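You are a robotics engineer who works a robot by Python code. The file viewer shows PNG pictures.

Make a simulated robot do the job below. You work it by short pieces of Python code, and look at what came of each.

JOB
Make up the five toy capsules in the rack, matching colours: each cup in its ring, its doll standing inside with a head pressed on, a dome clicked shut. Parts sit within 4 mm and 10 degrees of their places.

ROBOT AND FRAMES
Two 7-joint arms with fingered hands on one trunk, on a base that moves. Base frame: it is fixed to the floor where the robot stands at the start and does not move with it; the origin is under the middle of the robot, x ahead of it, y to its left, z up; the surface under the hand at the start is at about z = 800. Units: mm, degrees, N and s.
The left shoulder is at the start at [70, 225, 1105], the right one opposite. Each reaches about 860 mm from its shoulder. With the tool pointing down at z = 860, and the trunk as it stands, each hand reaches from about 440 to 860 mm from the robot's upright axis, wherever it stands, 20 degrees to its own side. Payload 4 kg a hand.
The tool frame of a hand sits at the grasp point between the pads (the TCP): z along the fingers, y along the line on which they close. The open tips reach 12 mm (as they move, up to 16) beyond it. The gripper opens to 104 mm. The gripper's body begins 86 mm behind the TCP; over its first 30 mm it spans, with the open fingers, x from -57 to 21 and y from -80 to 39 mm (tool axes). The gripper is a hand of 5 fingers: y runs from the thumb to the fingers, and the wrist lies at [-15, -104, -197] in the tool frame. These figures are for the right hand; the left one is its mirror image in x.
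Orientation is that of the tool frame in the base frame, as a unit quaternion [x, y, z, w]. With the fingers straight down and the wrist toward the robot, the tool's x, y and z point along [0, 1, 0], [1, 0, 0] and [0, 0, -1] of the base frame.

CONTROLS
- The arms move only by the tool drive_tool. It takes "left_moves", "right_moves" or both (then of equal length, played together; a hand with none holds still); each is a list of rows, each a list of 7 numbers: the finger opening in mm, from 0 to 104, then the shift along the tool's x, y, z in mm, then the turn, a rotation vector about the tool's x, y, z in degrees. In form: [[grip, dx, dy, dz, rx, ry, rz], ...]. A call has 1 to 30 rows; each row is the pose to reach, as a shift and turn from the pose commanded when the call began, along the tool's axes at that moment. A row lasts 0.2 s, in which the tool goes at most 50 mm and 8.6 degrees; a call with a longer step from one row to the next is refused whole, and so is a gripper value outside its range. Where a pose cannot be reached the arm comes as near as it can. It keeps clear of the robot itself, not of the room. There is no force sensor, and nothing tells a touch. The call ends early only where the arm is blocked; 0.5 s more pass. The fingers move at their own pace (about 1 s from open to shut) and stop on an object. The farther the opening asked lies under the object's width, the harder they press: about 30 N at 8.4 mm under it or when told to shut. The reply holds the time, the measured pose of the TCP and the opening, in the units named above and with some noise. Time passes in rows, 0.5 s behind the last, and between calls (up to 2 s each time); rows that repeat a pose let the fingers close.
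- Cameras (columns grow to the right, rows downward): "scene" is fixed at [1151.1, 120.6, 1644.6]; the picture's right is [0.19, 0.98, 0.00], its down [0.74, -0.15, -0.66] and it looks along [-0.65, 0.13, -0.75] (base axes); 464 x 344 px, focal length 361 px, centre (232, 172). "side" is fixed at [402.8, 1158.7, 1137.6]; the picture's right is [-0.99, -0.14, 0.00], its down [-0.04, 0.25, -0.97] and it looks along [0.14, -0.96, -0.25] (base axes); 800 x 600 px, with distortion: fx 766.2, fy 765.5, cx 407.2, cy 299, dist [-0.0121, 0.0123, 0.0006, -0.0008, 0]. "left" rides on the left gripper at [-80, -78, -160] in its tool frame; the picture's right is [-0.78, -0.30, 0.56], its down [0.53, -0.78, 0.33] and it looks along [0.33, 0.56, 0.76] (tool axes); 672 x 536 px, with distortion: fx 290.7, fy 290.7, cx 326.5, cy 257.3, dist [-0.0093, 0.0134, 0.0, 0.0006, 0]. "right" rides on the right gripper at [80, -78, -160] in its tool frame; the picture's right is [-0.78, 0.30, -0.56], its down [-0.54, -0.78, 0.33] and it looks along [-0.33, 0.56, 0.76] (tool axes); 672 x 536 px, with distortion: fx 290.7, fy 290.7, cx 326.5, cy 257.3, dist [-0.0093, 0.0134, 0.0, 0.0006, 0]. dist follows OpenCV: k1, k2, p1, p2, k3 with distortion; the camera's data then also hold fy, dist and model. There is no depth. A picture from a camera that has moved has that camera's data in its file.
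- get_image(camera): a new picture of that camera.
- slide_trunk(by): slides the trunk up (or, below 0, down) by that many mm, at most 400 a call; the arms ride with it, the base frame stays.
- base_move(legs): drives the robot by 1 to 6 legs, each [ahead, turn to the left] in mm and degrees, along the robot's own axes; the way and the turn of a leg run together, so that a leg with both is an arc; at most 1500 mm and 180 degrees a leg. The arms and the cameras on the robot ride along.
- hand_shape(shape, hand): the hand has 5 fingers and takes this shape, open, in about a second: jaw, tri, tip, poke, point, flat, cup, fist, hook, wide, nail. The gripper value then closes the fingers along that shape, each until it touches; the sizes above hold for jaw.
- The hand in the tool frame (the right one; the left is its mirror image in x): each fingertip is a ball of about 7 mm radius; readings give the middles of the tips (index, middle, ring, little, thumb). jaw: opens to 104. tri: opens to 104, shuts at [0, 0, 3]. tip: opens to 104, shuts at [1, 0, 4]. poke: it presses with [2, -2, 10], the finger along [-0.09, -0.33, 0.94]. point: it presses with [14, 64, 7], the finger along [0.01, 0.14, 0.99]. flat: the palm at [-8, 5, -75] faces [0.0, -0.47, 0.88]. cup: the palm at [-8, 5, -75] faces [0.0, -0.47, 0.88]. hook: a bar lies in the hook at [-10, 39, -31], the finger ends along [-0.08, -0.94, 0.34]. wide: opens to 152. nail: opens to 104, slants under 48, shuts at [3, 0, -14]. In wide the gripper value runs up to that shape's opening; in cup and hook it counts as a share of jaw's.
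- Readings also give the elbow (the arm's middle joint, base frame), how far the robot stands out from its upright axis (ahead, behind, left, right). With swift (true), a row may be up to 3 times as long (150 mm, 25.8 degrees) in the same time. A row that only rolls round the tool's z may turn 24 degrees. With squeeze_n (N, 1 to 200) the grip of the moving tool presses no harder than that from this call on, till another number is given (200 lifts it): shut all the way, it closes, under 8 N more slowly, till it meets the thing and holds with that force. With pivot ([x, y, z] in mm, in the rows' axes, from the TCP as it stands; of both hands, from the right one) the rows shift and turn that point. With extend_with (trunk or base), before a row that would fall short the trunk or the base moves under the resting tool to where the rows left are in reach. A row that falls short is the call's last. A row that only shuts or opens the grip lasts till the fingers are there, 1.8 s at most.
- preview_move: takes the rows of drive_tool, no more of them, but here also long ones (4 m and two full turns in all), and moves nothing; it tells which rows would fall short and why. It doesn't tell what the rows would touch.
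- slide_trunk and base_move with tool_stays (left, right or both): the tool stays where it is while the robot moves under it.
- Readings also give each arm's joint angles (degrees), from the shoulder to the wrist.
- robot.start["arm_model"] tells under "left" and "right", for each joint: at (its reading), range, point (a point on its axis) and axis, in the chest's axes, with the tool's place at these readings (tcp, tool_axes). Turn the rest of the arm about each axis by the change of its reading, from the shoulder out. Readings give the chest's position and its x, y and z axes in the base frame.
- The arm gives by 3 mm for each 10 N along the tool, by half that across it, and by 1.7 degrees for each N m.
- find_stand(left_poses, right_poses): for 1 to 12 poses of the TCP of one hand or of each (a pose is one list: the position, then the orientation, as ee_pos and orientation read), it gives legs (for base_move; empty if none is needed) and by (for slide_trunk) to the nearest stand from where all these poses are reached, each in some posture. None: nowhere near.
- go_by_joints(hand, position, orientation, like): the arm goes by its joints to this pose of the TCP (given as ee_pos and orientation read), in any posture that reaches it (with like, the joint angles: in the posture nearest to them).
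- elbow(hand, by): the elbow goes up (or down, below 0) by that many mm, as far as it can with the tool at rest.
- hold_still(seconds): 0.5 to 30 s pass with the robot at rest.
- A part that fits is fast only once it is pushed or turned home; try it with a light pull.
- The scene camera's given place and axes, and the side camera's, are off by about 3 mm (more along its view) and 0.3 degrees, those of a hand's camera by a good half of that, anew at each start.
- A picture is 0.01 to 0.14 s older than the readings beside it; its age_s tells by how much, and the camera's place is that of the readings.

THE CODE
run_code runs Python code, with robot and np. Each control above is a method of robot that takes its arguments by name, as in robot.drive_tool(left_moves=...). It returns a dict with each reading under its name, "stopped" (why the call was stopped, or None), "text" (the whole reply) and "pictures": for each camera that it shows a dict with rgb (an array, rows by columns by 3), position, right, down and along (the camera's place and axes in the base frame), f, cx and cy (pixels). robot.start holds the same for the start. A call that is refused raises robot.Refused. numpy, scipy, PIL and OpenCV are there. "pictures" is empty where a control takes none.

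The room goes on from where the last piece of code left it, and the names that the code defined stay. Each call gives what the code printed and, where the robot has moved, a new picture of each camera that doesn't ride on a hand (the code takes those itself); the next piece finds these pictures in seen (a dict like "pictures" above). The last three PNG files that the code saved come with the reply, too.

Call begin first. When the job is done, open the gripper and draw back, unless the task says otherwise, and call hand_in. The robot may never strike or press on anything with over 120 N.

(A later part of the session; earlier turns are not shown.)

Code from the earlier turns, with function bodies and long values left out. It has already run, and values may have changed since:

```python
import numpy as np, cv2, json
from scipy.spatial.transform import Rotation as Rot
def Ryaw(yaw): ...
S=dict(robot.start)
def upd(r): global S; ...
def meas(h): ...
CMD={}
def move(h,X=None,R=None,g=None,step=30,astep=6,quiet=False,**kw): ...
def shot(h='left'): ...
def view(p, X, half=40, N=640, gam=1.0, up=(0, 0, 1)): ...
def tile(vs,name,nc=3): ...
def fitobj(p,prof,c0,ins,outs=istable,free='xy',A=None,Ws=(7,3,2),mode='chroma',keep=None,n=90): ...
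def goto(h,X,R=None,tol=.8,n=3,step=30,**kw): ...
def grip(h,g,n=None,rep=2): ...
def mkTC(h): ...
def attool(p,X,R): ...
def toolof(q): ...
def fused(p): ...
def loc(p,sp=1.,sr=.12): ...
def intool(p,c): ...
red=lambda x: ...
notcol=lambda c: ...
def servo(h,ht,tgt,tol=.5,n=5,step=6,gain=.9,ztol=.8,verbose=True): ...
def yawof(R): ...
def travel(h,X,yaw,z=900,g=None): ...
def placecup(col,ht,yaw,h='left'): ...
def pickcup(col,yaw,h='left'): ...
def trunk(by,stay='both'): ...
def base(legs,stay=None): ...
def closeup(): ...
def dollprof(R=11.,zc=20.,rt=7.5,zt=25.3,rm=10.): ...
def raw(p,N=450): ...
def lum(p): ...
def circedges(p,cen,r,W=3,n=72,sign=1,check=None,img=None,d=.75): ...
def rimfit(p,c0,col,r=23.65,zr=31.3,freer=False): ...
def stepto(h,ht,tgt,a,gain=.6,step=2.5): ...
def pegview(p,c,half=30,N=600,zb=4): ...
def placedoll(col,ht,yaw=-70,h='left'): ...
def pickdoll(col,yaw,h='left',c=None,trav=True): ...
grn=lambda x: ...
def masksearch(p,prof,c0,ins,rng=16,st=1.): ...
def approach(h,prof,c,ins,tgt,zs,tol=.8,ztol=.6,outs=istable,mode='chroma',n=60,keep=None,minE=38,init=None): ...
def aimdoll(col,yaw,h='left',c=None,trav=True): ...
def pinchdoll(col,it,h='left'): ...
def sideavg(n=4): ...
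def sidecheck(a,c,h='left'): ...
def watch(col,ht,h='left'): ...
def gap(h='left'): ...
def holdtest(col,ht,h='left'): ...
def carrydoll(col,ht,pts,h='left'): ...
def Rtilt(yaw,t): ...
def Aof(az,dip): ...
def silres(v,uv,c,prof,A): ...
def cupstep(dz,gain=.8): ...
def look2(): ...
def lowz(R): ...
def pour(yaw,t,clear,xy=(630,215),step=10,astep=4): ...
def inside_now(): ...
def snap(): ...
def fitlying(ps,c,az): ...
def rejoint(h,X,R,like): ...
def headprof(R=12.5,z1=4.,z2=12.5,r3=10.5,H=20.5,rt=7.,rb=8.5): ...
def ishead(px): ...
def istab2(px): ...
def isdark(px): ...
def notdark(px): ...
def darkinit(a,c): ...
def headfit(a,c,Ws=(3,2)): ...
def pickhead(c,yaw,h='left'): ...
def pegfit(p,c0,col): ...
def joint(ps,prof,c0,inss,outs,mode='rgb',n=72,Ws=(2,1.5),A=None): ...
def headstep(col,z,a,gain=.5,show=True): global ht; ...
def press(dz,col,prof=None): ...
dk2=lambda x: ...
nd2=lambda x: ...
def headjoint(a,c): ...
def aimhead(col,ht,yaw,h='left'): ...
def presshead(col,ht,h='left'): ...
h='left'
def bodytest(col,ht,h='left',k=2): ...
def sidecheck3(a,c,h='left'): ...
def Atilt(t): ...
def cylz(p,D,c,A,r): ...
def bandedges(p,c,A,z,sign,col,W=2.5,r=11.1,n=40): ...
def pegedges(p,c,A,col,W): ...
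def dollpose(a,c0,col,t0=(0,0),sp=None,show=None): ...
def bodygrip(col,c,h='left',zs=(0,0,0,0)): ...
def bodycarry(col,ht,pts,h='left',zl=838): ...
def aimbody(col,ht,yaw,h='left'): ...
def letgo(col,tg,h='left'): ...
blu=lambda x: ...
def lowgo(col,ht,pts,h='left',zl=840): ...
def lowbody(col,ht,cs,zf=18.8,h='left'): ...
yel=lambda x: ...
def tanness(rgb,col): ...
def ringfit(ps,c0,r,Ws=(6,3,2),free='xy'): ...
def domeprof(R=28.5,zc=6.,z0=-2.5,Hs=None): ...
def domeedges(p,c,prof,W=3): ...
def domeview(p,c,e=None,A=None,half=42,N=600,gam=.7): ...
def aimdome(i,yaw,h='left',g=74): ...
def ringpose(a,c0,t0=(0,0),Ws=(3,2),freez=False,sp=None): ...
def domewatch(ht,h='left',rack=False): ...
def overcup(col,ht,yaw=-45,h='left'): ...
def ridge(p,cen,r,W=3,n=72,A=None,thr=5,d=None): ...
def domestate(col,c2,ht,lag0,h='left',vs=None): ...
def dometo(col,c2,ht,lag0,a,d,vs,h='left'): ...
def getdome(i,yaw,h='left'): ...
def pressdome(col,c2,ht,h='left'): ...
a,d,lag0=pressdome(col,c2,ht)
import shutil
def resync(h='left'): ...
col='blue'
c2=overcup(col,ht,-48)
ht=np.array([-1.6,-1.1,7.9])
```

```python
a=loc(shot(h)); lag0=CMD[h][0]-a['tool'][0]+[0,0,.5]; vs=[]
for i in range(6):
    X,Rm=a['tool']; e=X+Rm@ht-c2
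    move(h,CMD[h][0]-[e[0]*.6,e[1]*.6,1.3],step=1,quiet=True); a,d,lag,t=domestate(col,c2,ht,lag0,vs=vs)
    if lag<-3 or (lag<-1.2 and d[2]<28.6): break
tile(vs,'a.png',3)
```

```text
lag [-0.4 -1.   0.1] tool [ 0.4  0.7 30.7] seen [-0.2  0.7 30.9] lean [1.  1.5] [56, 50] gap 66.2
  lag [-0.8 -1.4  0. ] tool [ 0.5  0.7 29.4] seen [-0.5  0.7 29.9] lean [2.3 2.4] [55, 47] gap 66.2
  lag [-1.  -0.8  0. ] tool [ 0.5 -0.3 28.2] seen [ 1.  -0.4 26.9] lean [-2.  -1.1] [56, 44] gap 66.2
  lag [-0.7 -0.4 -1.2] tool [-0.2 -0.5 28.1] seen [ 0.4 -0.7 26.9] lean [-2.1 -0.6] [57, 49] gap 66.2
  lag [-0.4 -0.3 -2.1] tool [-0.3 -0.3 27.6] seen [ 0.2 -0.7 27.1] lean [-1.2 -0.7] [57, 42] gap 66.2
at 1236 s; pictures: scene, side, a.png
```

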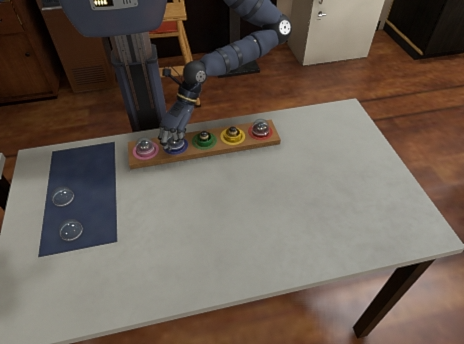

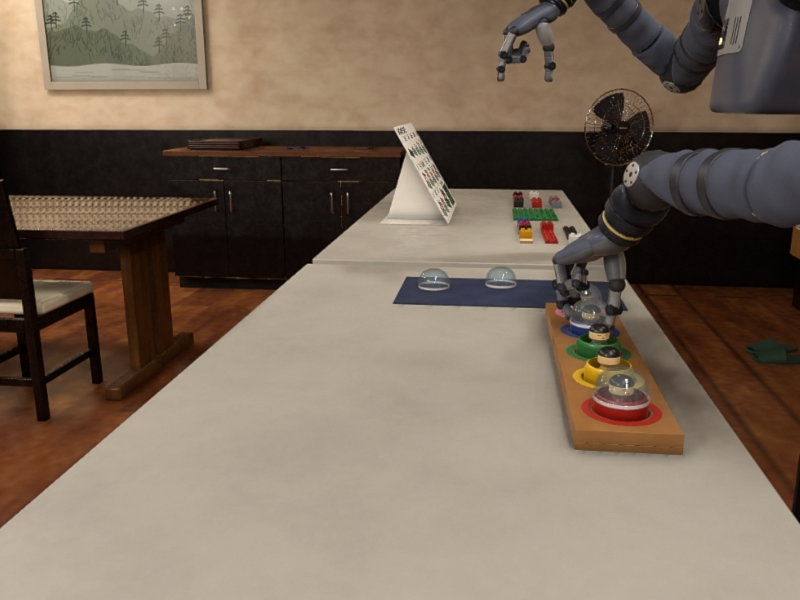

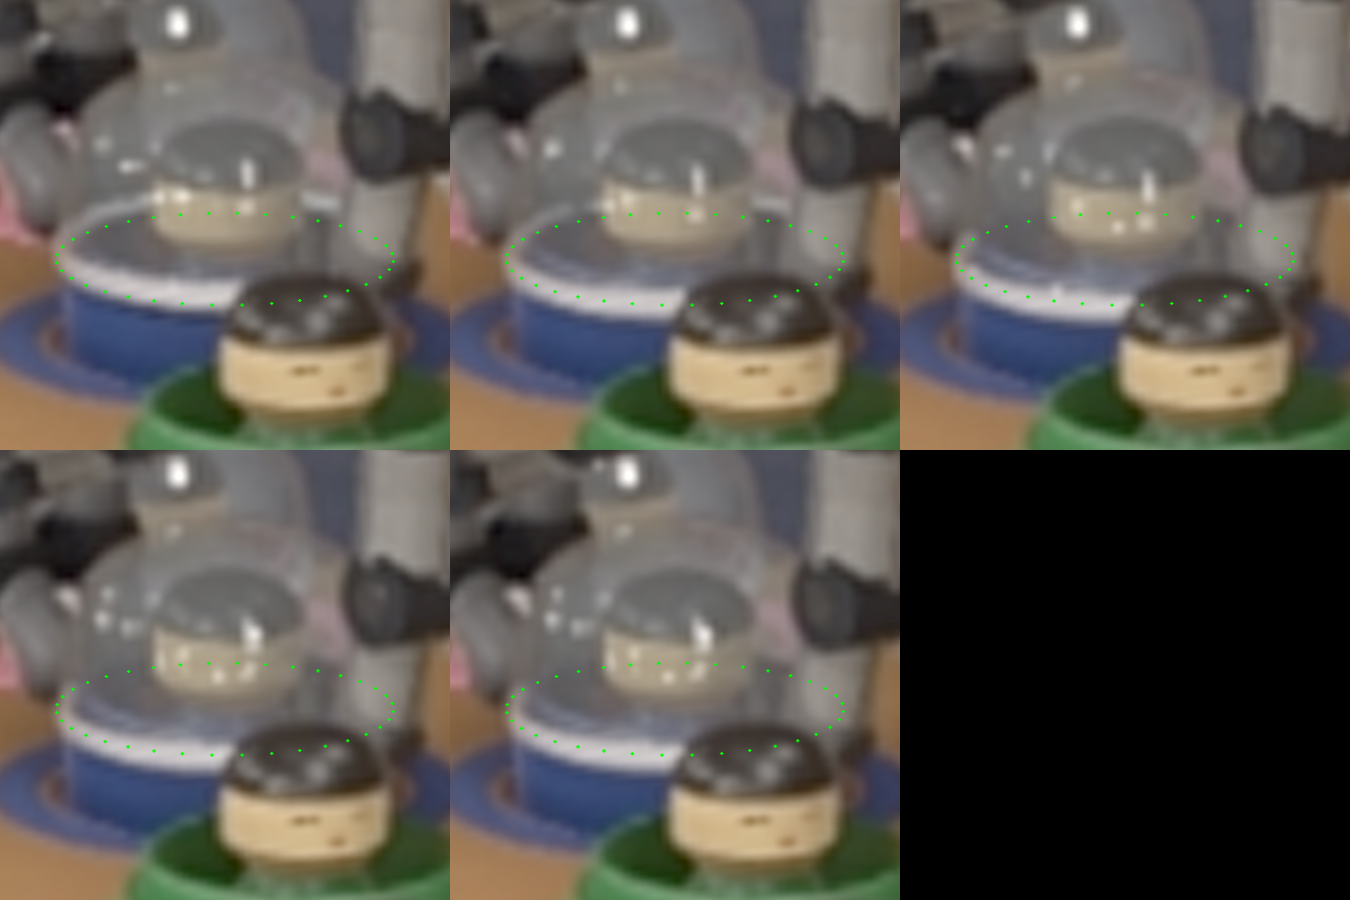

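```python
def clickdome(col,c2,ht,lag0,h='left'):
    vs=[]; grip(h,0,20,3)
    for i in range(8):
        move(h,CMD[h][0]-[0,0,1.5],step=.75,quiet=True); a,d,lag,t=domestate(col,c2,ht,lag0)
        if lag<-7: break
    move(h,CMD[h][0]+[0,0,-lag-.5],step=1.5,quiet=True); grip(h,0,8,2); a,d,lag,t=domestate(col,c2,ht,lag0,vs=vs); va=[view(a,c2+[0,0,30],42,450,.7)]
    move(h,CMD[h][0]+[0,0,-lag+4.5],step=1.5,quiet=True); a,d,lag,t=domestate(col,c2,ht,lag0,vs=vs); va.append(view(a,c2+[0,0,30],42,450,.7))
    tile(vs+va,'a.png',4); return a,d
def pressdome(col,c2,ht,h='left'):
    a=servo(h,ht,c2+[0,0,35],tol=.5,ztol=.7,n=6,gain=.7,verbose=False); lag0=CMD[h][0]-a['tool'][0]; vs=[]
    a,d,lag,t=domestate(col,c2,ht,lag0); assert np.linalg.norm(d[:2])<1.6
    for i in range(9):
        X,Rm=a['tool']; e=X+Rm@ht-c2
        move(h,CMD[h][0]-[e[0]*.4,e[1]*.4,1.4],step=1,quiet=True); a,d,lag,t=domestate(col,c2,ht,lag0); X,Rm=a['tool']; zt=(X+Rm@ht-c2)[2]
        if lag<-3 or (lag<-1.2 and zt<29): break
    if zt>29.6 or np.linalg.norm(t)>4:
        domestate(col,c2,ht,lag0,vs=vs); tile(vs+[view(a,c2+[0,0,30],42,450,.7)],'a.png',2); raise RuntimeError('not down')
    a,d=clickdome(col,c2,ht,lag0); return a,d,lag0
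a,d=clickdome(col,c2,ht,lag0)
```

```text
grip 0 w 47.1 tips [[-9.7, 29.6, 3.5], [9.1, 30.0, 3.9], [-0.4, -33.9, 3.1]] [301.9, 102.2, 845.7]
  lag [-0.8 -0.3 -2.9] tool [ 0.  -0.4 27. ] seen [ 0.1 -0.8 27.3] lean [-1.3 -0.8] [57, 37] gap 63.5
  lag [-0.6 -0.3 -4.3] tool [-0.2 -0.3 26.9] seen [ 0.2 -0.9 27. ] lean [-1.6 -1.2] [53, 38] gap 63.5
  lag [-0.7 -0.2 -5.4] tool [-0.  -0.5 26.5] seen [-0.  -0.8 27.3] lean [-1.6 -0.7] [53, 36] gap 63.5
  lag [-0.7  0.1 -6.6] tool [ 0.  -0.8 26.2] seen [-0.1 -0.8 27.2] lean [-1.9 -0.4] [52, 40] gap 63.5
  lag [-0.9  0.2 -7.8] tool [ 0.2 -0.9 25.9] seen [ 0.  -0.9 27.2] lean [-1.5 -0.6] [51, 38] gap 63.5
grip 0 w 47.7 tips [[-8.7, 30.9, 3.8], [9.4, 29.8, 4.6], [-0.4, -33.9, 3.1]] [301.9, 102.0, 844.0]
  lag [-0.6 -0.9 -1.5] tool [-0.1  0.2 26.9] seen [ 0.  -0.3 27.2] lean [-1.3 -1.1] [57, 40] gap 64.8
  lag [-0.7 -1.5  0.6] tool [-0.   0.8 30.8] seen [-1.3  0.9 32.2] lean [2.8 2.2] [57, 36] gap 66.3
at 1243 s; pictures: scene, side, a.png
```

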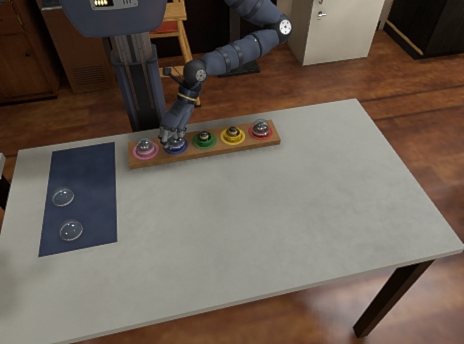

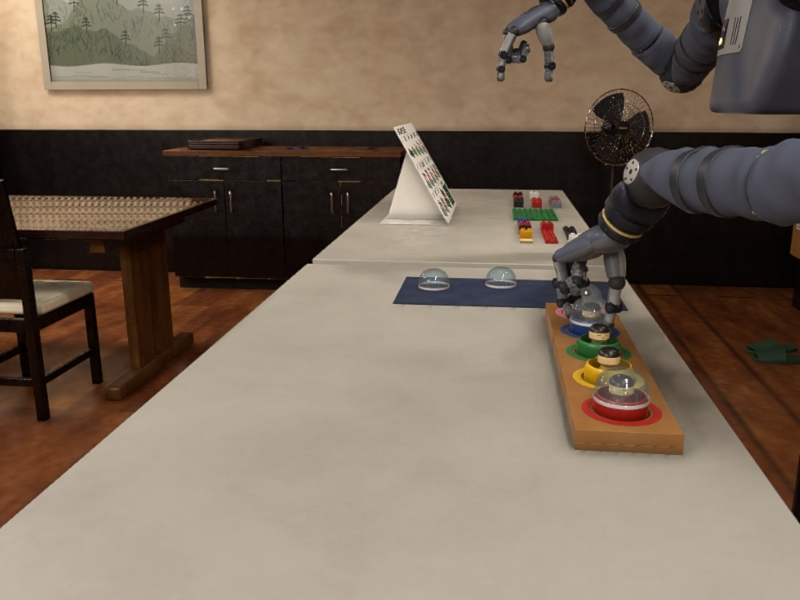

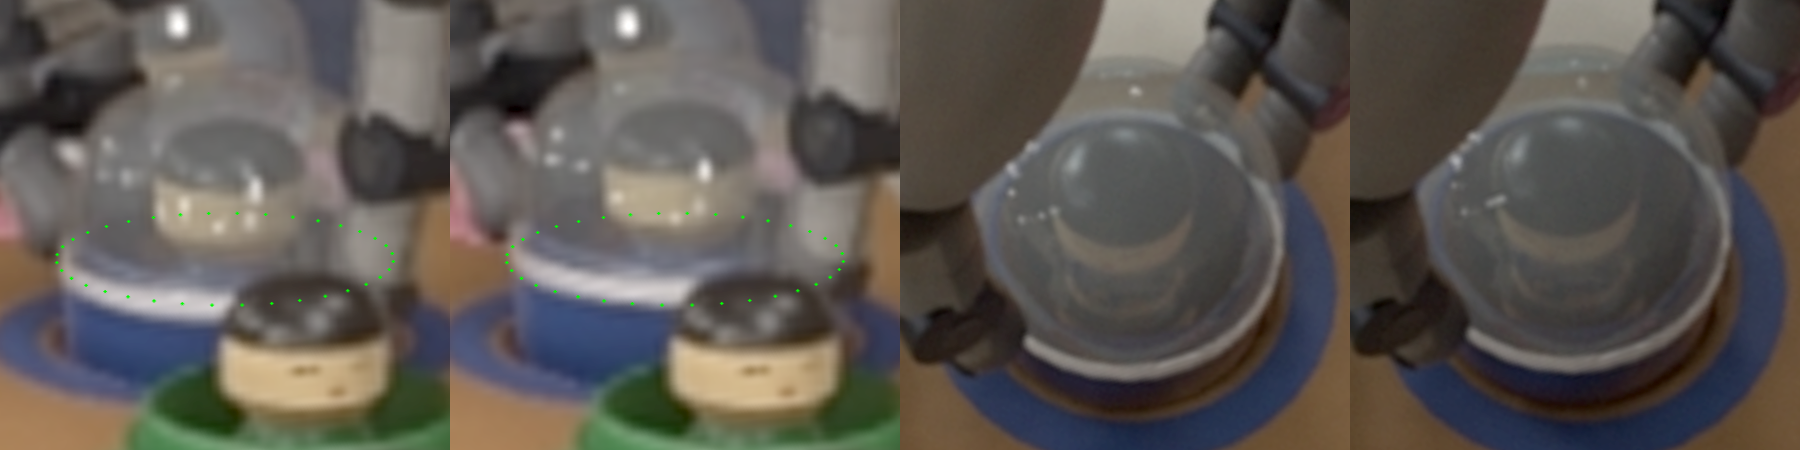

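```python
X,Rm=a['tool']; d=X+Rm@ht-c2+[0,0,.3]
dometo(col,c2,ht,lag0,a,d,[]); shutil.copy('a.png','c.png')
resync()
travel(h,np.array([450,90]),-30,920,g=74)
base([[0,-22]])
ht=getdome(3,-50); resync()
print(np.round(S['left_joint angles']),S['left_elbow'])
```

```text
lag [-0.3 -1.  -0.6] tool [-0.5 -0.1 28.6] seen [-1.7  0.  30.1] lean [3.1 2.1] [57, 35] gap 66.3
  lag [-0.3  0.1 -1.7] tool [-0.4 -1.1 27.2] seen [-0.2 -0.9 26.9] lean [-1.7 -1.7] [56, 39] gap 65.3
grip 0 w 50.4 tips [[-9.1, 30.6, 3.6], [9.4, 29.8, 4.6], [1.4, -35.2, 3.2]] [302.8, 101.2, 844.1]
grip 72 w 72.0 tips [[-8.7, 42.8, 4.0], [8.0, 42.7, 3.5], [-0.2, -44.5, 2.6]] [302.4, 101.4, 843.1]
final [-1.1 -0.8 28.1] from ring [-0.7  0.2] lean [0.1 0.7] [66, 47]
resync [0.5 2.  1.6] [-0.6  0.2  0.1]
[-1.2, 1.5, -21.8] [-1.0, 0.6, 1299.1]
left [451.1 -86.  920.2] -52.29564211760456
right [ 231.2 -502.6 1180.9] -1.7825727567172558
   [ 432.3 -239.2  807. ] [ 3.8  0.5 57.3] 0.08 69
   [ 432.1 -240.   807. ] [-2.1 -0.7 28.7] 0.11 71
   [ 432.8 -239.2  807. ] [-0.8  0.1 14.9] 0.17 70
   [ 432.6 -239.3  807. ] [-2.7 -0.6  8. ] 0.12 69
   [ 432.6 -239.6  807. ] [-1.   0.5  9.5] 0.15 70
   [ 432.5 -239.7  807. ] [-0.9  0.6  9.5] 0.13 69
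   [ 433.  -240.6  807. ] [-1.5  0.1  9.5] 0.18 70
lag [ 1.4  1.8 -2.4]
grip 62 w 61.8 tips [[-8.7, 37.6, 4.3], [9.8, 38.4, 4.3], [-0.4, -39.1, 3.8]] [434.6, -238.1, 815.5]
grip 0 w 50.7 tips [[-9.4, 31.4, 3.9], [10.0, 31.3, 4.3], [0.0, -34.0, 2.8]] [434.8, -238.0, 815.2]
   free [-2.4 -1.   7.2] [-0.3 -0.9] 58 0.12 gap 65.4
   free [-2.4 -1.3  7.6] [ 0.5 -0.7] 57 0.09 gap 66.7
ht [-2.2 -1.1  7.9]
resync [-0.1  0.4 -0.3] [-0.7  0.7 -0.2]
[ 30.  11. -63.  87.  12. -61.  37.] [326.6, 160.0, 1021.8]
at 1274 s; pictures: scene, side, c.png, a.png, b.png
```

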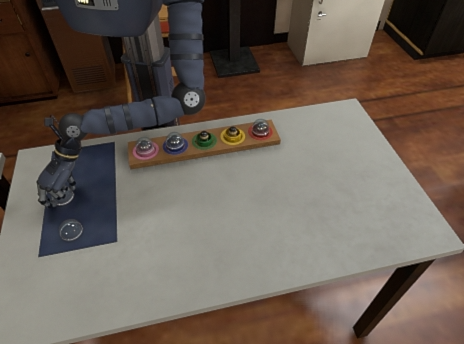

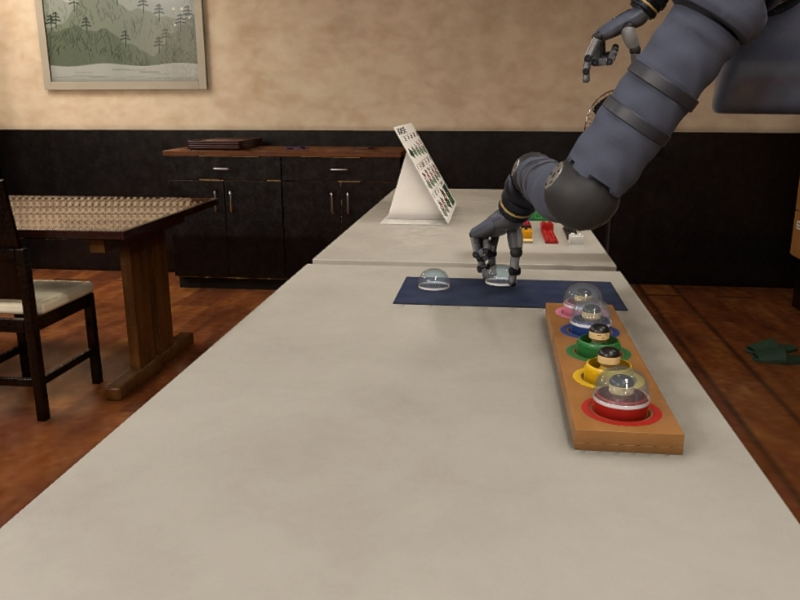

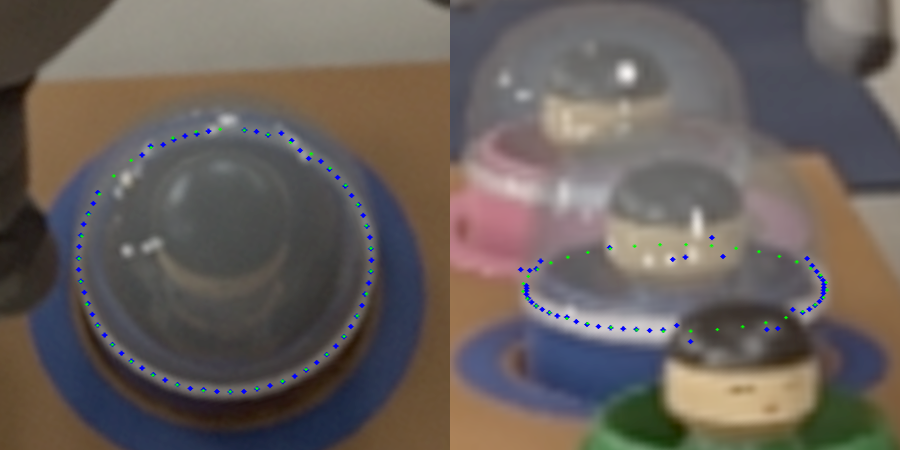

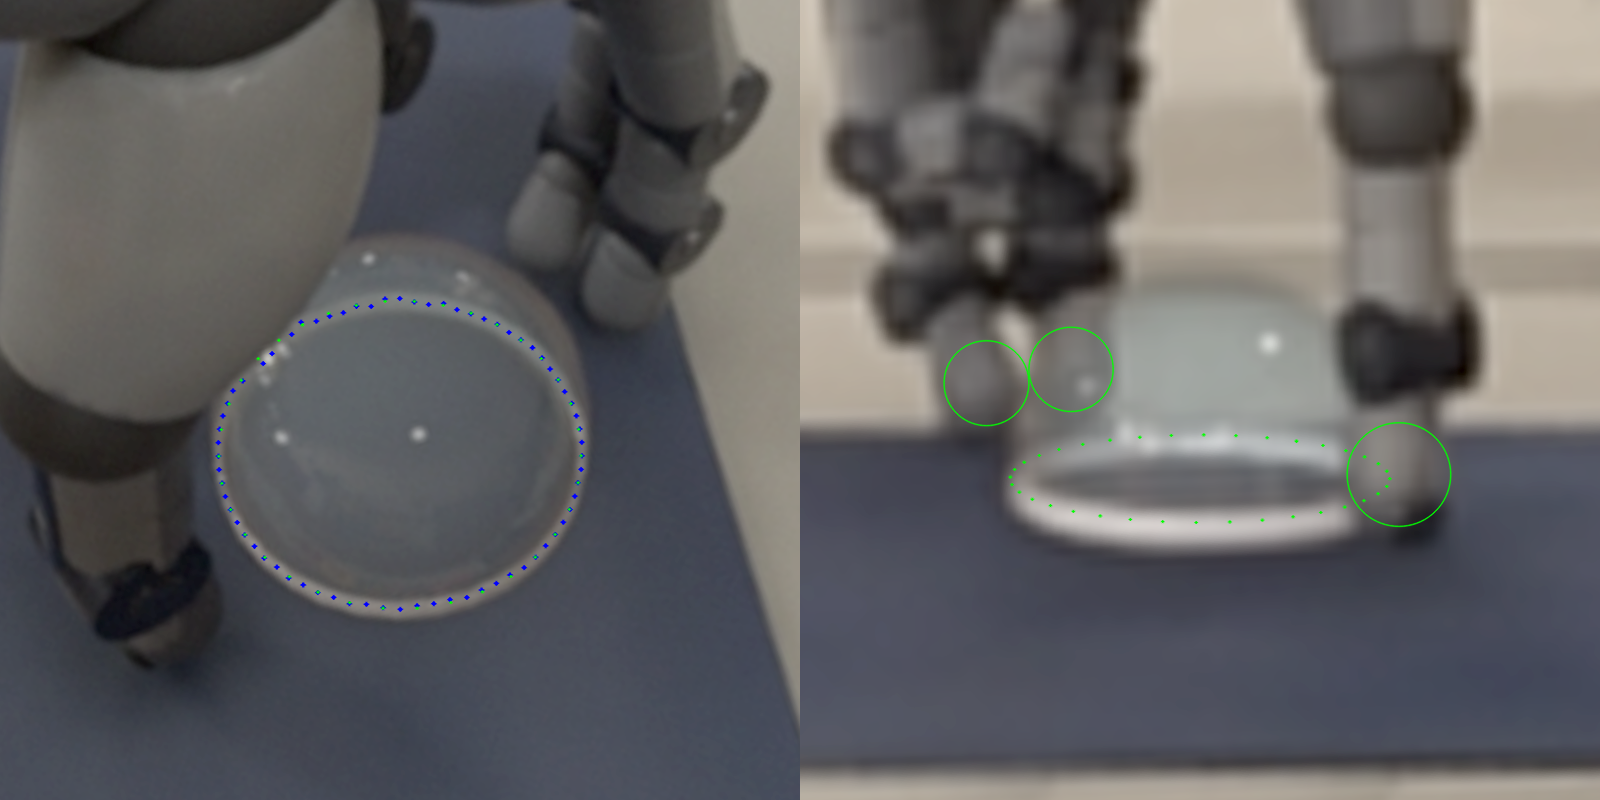

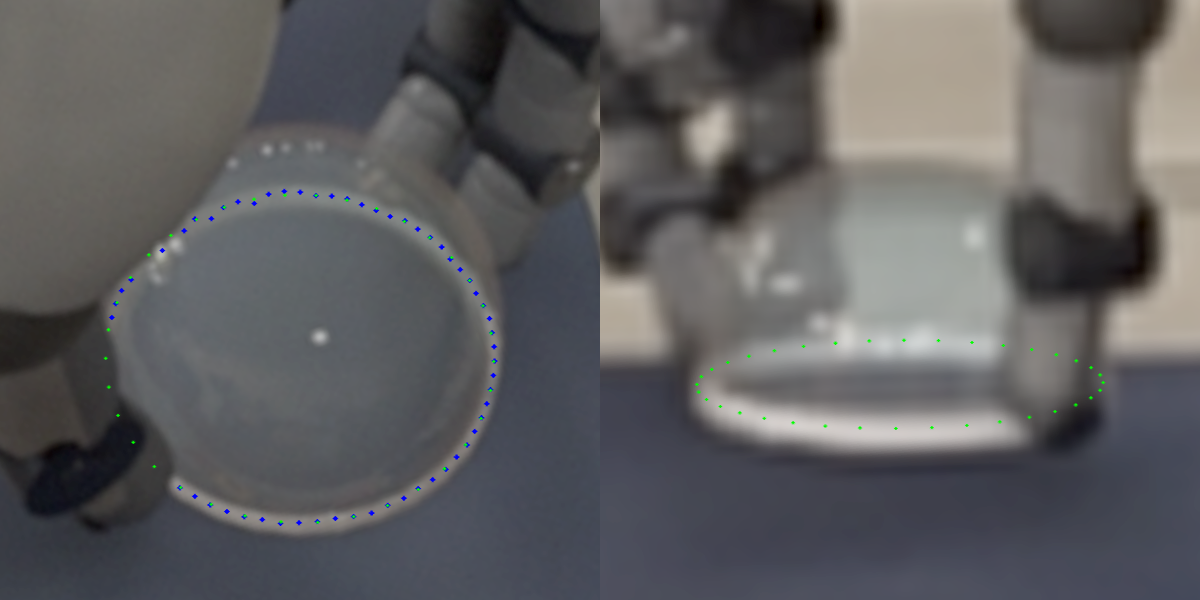

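```python
col='green'; ht=np.array([-2.0,-.95,8.2])
move(h,np.r_[CMD[h][0][:2],862],step=8,quiet=True)
move(h,[475,-60,862],Ryaw(-68),step=15,astep=4,quiet=True)
base([[0,30]]); assert 62<gap()<71
c2=overcup(col,ht,-46); shutil.copy('a.png','b.png')
print(np.round(S['left_joint angles']),S['left_elbow'])
a,d,lag0=pressdome(col,c2,ht)
```

```text
[0.5, -2.7, 8.5] [0.7, -0.8, 1299.4]
left [438.8 187.7 859.7] -37.27925888193127
right [ 454.1 -316.8 1180.5] 28.662347860293195
cup [-0.7  0.1  0. ] 66 0.12401737089280426
  servo 0 err [29.4  1.7  9.8] corr [-0.9  0.8 -0.7]
  servo 1 err [ 3.1 -0.   0.6] corr [-0.8 -0.1 -0. ]
  servo 2 err [1.2 0.4 0.5] corr [-0.2  0.7 -0. ]
  servo 0 err [ 1.3  0.4 32.4] corr [-0.   0.7  0. ]
  servo 1 err [-0.8 -2.1 -0.4] corr [-0.4  0.2  0.6]
  servo 2 err [-0.4  0.2  0.5] corr [-1.  -0.4 -0.4]
in tool [-2.  -0.9  8.2] [ 0.1 -0.7] 48 0.13
[ 16.  61. -61. 127.  36. -41.  10.] [47.2, 516.1, 1129.8]
  lag [0. 0. 0.] tool [-0.2 -0.4 35.2] seen [-0.4 -0.3 35.6] lean [-0.4 -0.8] [50, 50] gap 66.7
  lag [-0.9  0.6 -0.1] tool [ 0.7 -0.8 33.9] seen [ 0.8 -0.8 34. ] lean [-0.9 -1. ] [54, 59] gap 66.7
  lag [ 0.2 -0.5  0.4] tool [-0.7  0.6 32.1] seen [-0.7  0.5 32.1] lean [ 0.1 -0.6] [55, 54] gap 66.7
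  lag [-0.1 -0.7  1.1] tool [-0.1  0.6 29.9] seen [-0.6  0.7 30.5] lean [1.4 0.1] [54, 50] gap 66.7
  lag [-0.6 -0.9  0.7] tool [ 0.5  0.5 29. ] seen [-0.2  0.6 29.7] lean [1.9 0.7] [52, 43] gap 66.7
  lag [-0.  -1.   0.1] tool [-0.3  0.4 28.2] seen [ 0.4  0.2 27.2] lean [-1.8 -1.7] [58, 47] gap 66.7
  lag [-0.  -0.4 -0.6] tool [-0.2 -0.3 27.5] seen [ 0.7 -0.4 26.8] lean [-2.  -1.7] [56, 43] gap 66.7
  lag [-0.3  0.  -1.6] tool [ 0.2 -0.6 27. ] seen [ 1.  -0.6 26.7] lean [-1.7 -2.2] [56, 45] gap 66.7
grip 0 w 47.8 tips [[-9.5, 31.6, 3.8], [9.0, 30.1, 3.3], [0.0, -33.6, 3.5]] [299.9, 198.2, 845.4]
  lag [-0.7  0.1 -2.4] tool [ 0.6 -0.7 26.3] seen [ 1.7 -1.  26.3] lean [-1.9 -2.7] [53, 40] gap 65.3
  lag [-0.8  0.3 -3.7] tool [ 0.7 -0.9 26.1] seen [ 1.1 -0.9 26.9] lean [-2.1 -1.3] [52, 46] gap 63.5
  lag [-0.9  0.7 -4.8] tool [ 0.8 -1.3 25.8] seen [ 1.1 -0.9 27. ] lean [-2.1 -1.2] [53, 35] gap 63.5
  lag [-0.8  0.9 -6.1] tool [ 0.7 -1.5 25.5] seen [ 1.2 -0.9 27. ] lean [-1.9 -1.4] [51, 36] gap 64.3
  lag [-0.9  1.  -7.3] tool [ 0.9 -1.6 25.2] seen [ 2.8 -1.4 24. ] lean [-2.9  1.9] [58, 25] gap 64.3
grip 0 w 47.9 tips [[-10.2, 30.9, 3.6], [9.2, 29.8, 4.2], [-0.1, -34.1, 3.2]] [299.1, 195.6, 844.4]
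  lag [-0.2  0.1 -1.7] tool [ 0.1 -0.7 26.4] seen [ 0.9 -0.6 26.6] lean [-2.2 -2.1] [54, 46] gap 65.0
  lag [ 0.3 -0.6  1.4] tool [-0.4  0.  29.6] seen [ 0.5  0.3 28.5] lean [-2.8 -1.7] [55, 47] gap 66.2
at 1300 s; pictures: scene, side, b.png, a.png
```

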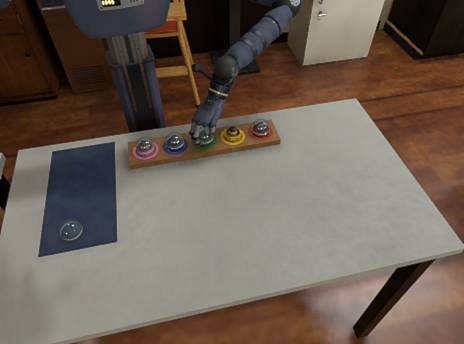

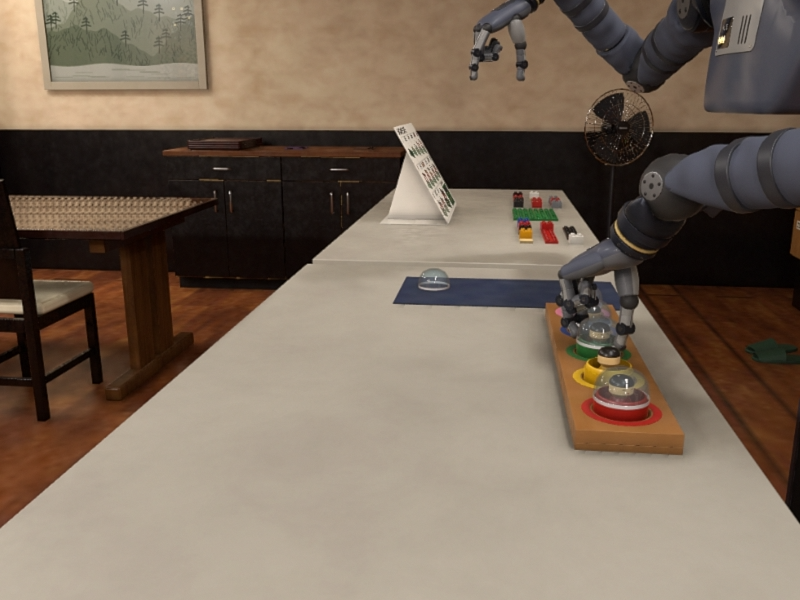

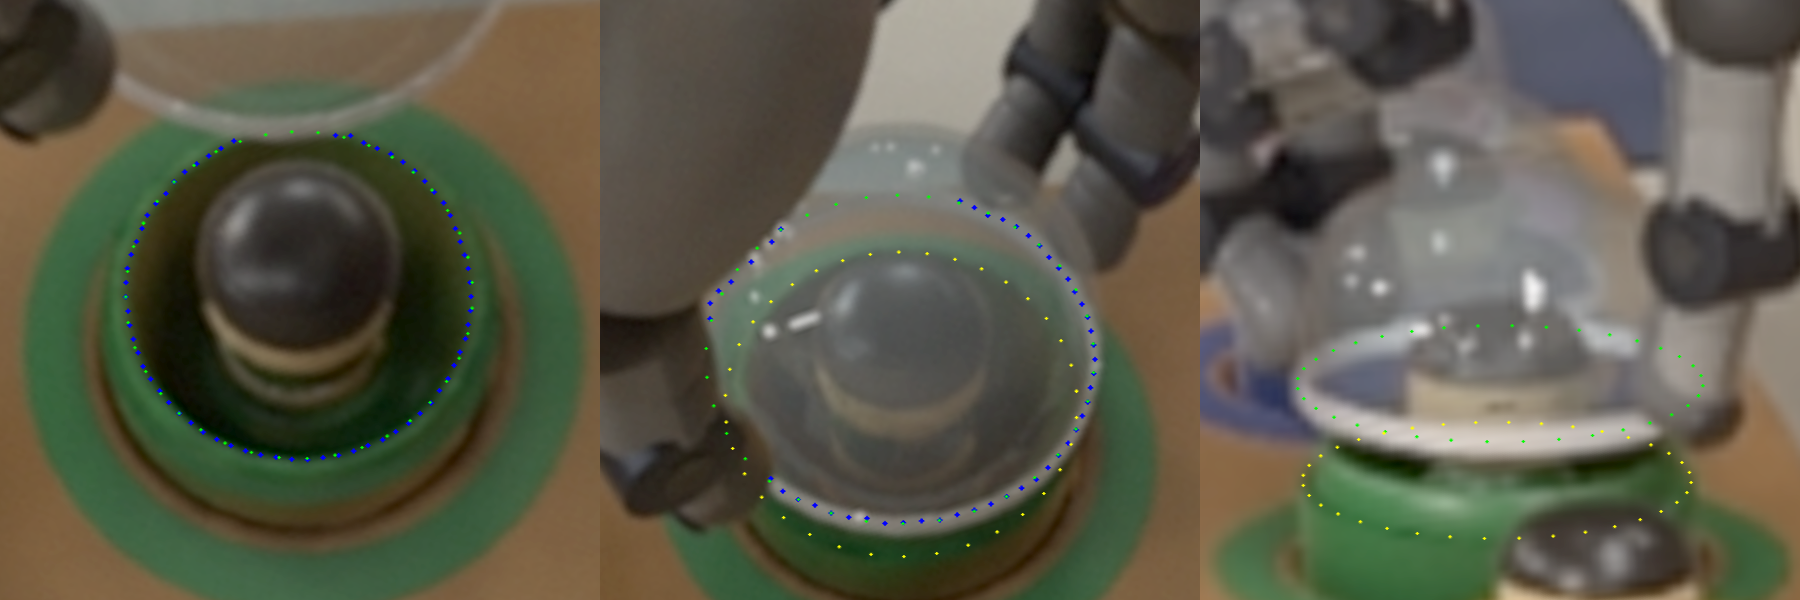

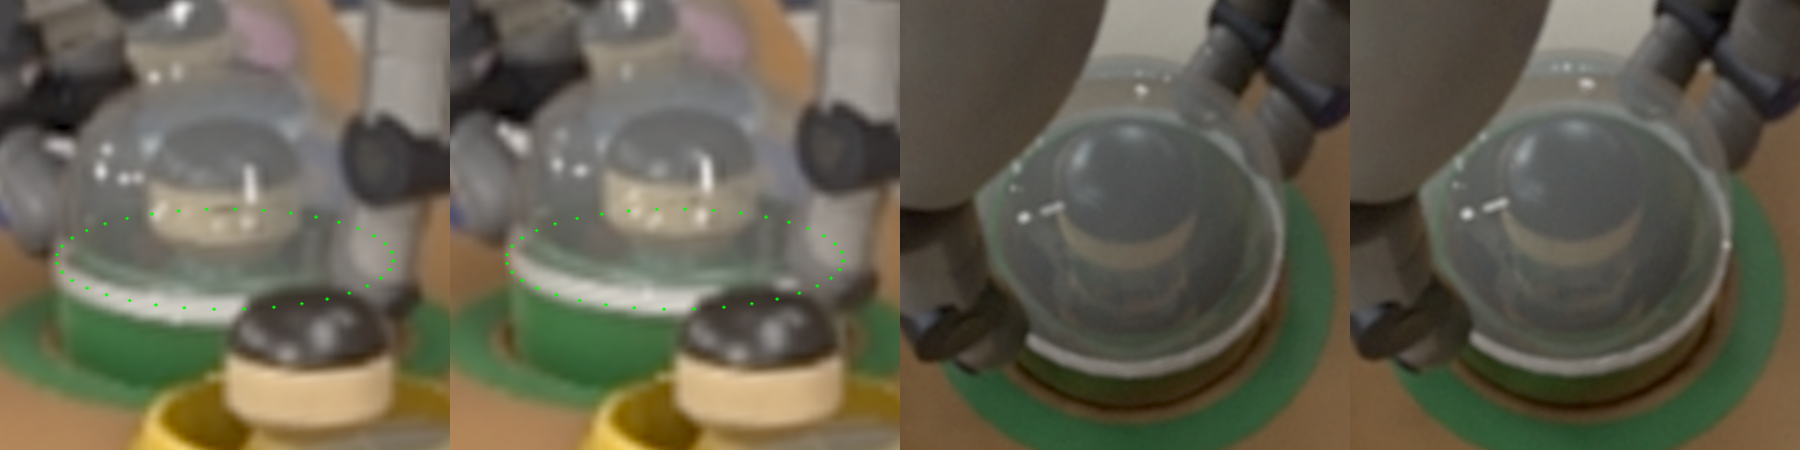

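```python
vs=[]
move(h,CMD[h][0]+[0,0,2.5],step=1.5,quiet=True); a,d,lag,t=domestate(col,c2,ht,lag0,vs=vs); vs.append(view(a,c2+[0,0,30],42,450,.7))
X,Rm=a['tool']; d=X+Rm@ht-c2+[0,0,.8]
move(h,CMD[h][0]-[d[0]*.5,d[1]*.5,d[2]-27.6],step=1.5,quiet=True); a,d,lag,t=domestate(col,c2,ht,lag0,vs=vs); vs.append(view(a,c2+[0,0,30],42,450,.7))
tile([vs[i] for i in(0,2,1,3)],'a.png',4)
```

```text
lag [ 0.1 -0.5  1. ] tool [-0.2 -0.1 32.5] seen [ 1.1 -0.1 31.5] lean [-1.7 -2.6] [55, 48] gap 66.2
  lag [0.2 0.2 0.3] tool [-0.2 -0.8 27.5] seen [ 0.2 -0.4 27.3] lean [-2.1 -1.9] [56, 43] gap 66.2
at 1302 s; pictures: scene, side, a.png
```

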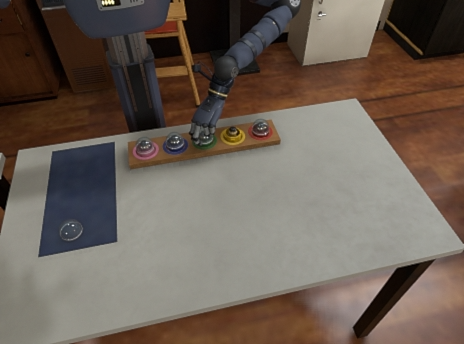

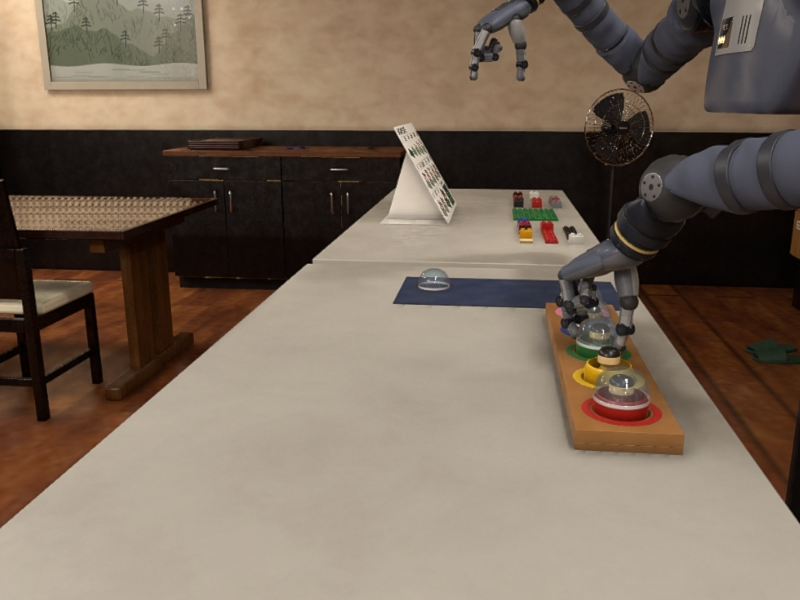

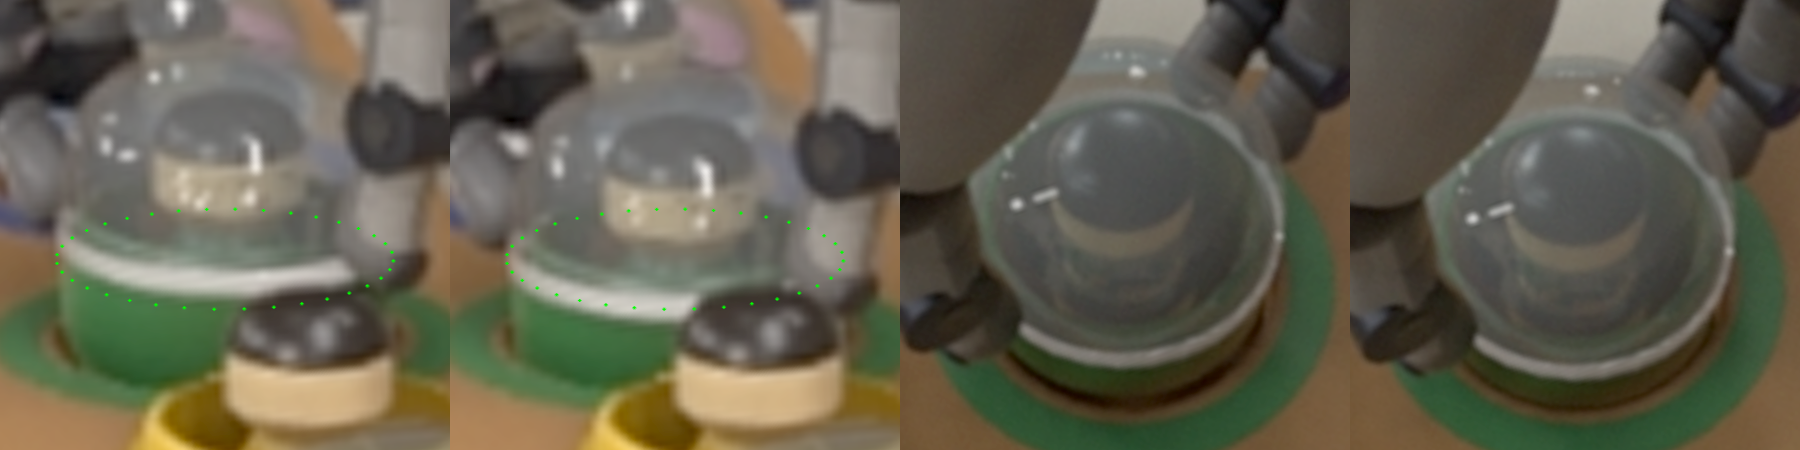

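```python
dometo(col,c2,ht,lag0,a,np.array([-.2,-.4,28.2]),[]); shutil.copy('a.png','c.png')
resync()
travel(h,np.array([450,190]),-25,920,g=74)
base([[0,-30]])
ht=getdome(4,-48); resync()
col='yellow'
move(h,np.r_[CMD[h][0][:2],862],step=8,quiet=True)
move(h,[515,-70,862],Ryaw(-70),step=15,astep=4,quiet=True)
base([[0,40]]); assert 62<gap()<71
c2=overcup(col,ht,-45)
print(np.round(S['left_joint angles']),S['left_elbow'])
```

```text
lag [ 0.2  0.4 -0.1] tool [-0.1 -0.7 27.2] seen [ 0.2 -0.3 27.2] lean [-2.1 -1.3] [55, 47] gap 66.2
grip 0 w 50.7 tips [[-10.2, 30.9, 3.6], [8.5, 30.1, 2.9], [-0.3, -36.6, 2.6]] [300.8, 195.9, 846.1]
grip 72 w 73.2 tips [[-9.2, 43.0, 3.8], [9.1, 43.6, 3.7], [0.3, -44.5, 2.4]] [300.7, 195.9, 846.1]
final [-0.8 -0.3 28.5] from ring [-0.1  0.2] lean [0.5 1.3] [64, 52]
resync [ 1.2 -1.6 -1.6] [-0.5  0.  -0.2]
[-0.7, -0.3, -22.2] [0.7, 0.6, 1297.5]
left [486.2 -67.4 920.2] -56.03025666847903
right [ 228.7 -502.8 1181.4] -1.9445611603363182
   [ 553.7 -207.1  807. ] [ 1.6  0.5 53.5] 0.08 69
   [ 553.7 -206.2  807. ] [-1.  -1.7 28.7] 0.07 67
   [ 552.8 -206.9  807. ] [-0.8 -0.  15.3] 0.12 68
   [ 553.5 -206.9  807. ] [-1.3  0.9  8.5] 0.14 71
   [ 553.8 -206.2  807. ] [-0.7 -0.3  9.8] 0.14 71
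   [ 553.8 -206.3  807. ] [-2.9 -0.1  9.3] 0.13 69
   [ 554.1 -206.3  807. ] [-1.4  0.1 10.3] 0.22 72
lag [ 1.   0.7 -0.1]
grip 62 w 62.2 tips [[-8.8, 38.0, 4.5], [9.2, 37.8, 3.6], [0.1, -38.9, 2.5]] [554.8, -205.5, 815.1]
grip 0 w 51.2 tips [[-9.1, 32.1, 5.2], [9.6, 32.1, 4.3], [-0.2, -34.1, 3.1]] [554.8, -205.5, 815.1]
   free [-1.8 -0.4  7.9] [-0.6  0.1] 58 0.13 gap 66.2
   free [-1.8 -0.5  7.4] [ 0.5 -0.2] 59 0.13 gap 66.0
ht [-1.5 -0.1  8.2]
resync [0.4 0.6 1.6] [-0.6  0.5 -0.1]
[1.3, 1.1, 16.5] [0.1, 0.1, 1296.1]
left [448.5 263.  861.3] -31.43338621080923
right [ 492.1 -252.8 1182.1] 36.25510683401194
cup [ 0.8 -0.5  0. ] 72 0.08976797176539801
  servo 0 err [29.3 -0.7 11.2] corr [-0.   0.4  1.5]
  servo 1 err [ 3.1  0.3 -0.7] corr [-0.5  0.2  0.5]
  servo 2 err [-0.2  1.1 -0.8] corr [-0.5 -0.2  0.1]
  servo 0 err [-0.2  1.1 31.2] corr [-0.5 -0.2  0.1]
  servo 1 err [-0.9 -0.1 -0.6] corr [0.3 0.1 1.3]
  servo 2 err [ 0.  -0.4  0.4] corr [-0.3  0.1  1.2]
in tool [-1.9 -0.1  8.2] [1.6 1.1] 43 0.09
[ 23.  65. -61. 118.  61. -36. -15.] [-10.3, 534.2, 1160.8]
at 1346 s; pictures: scene, side, c.png, b.png, a.png
```

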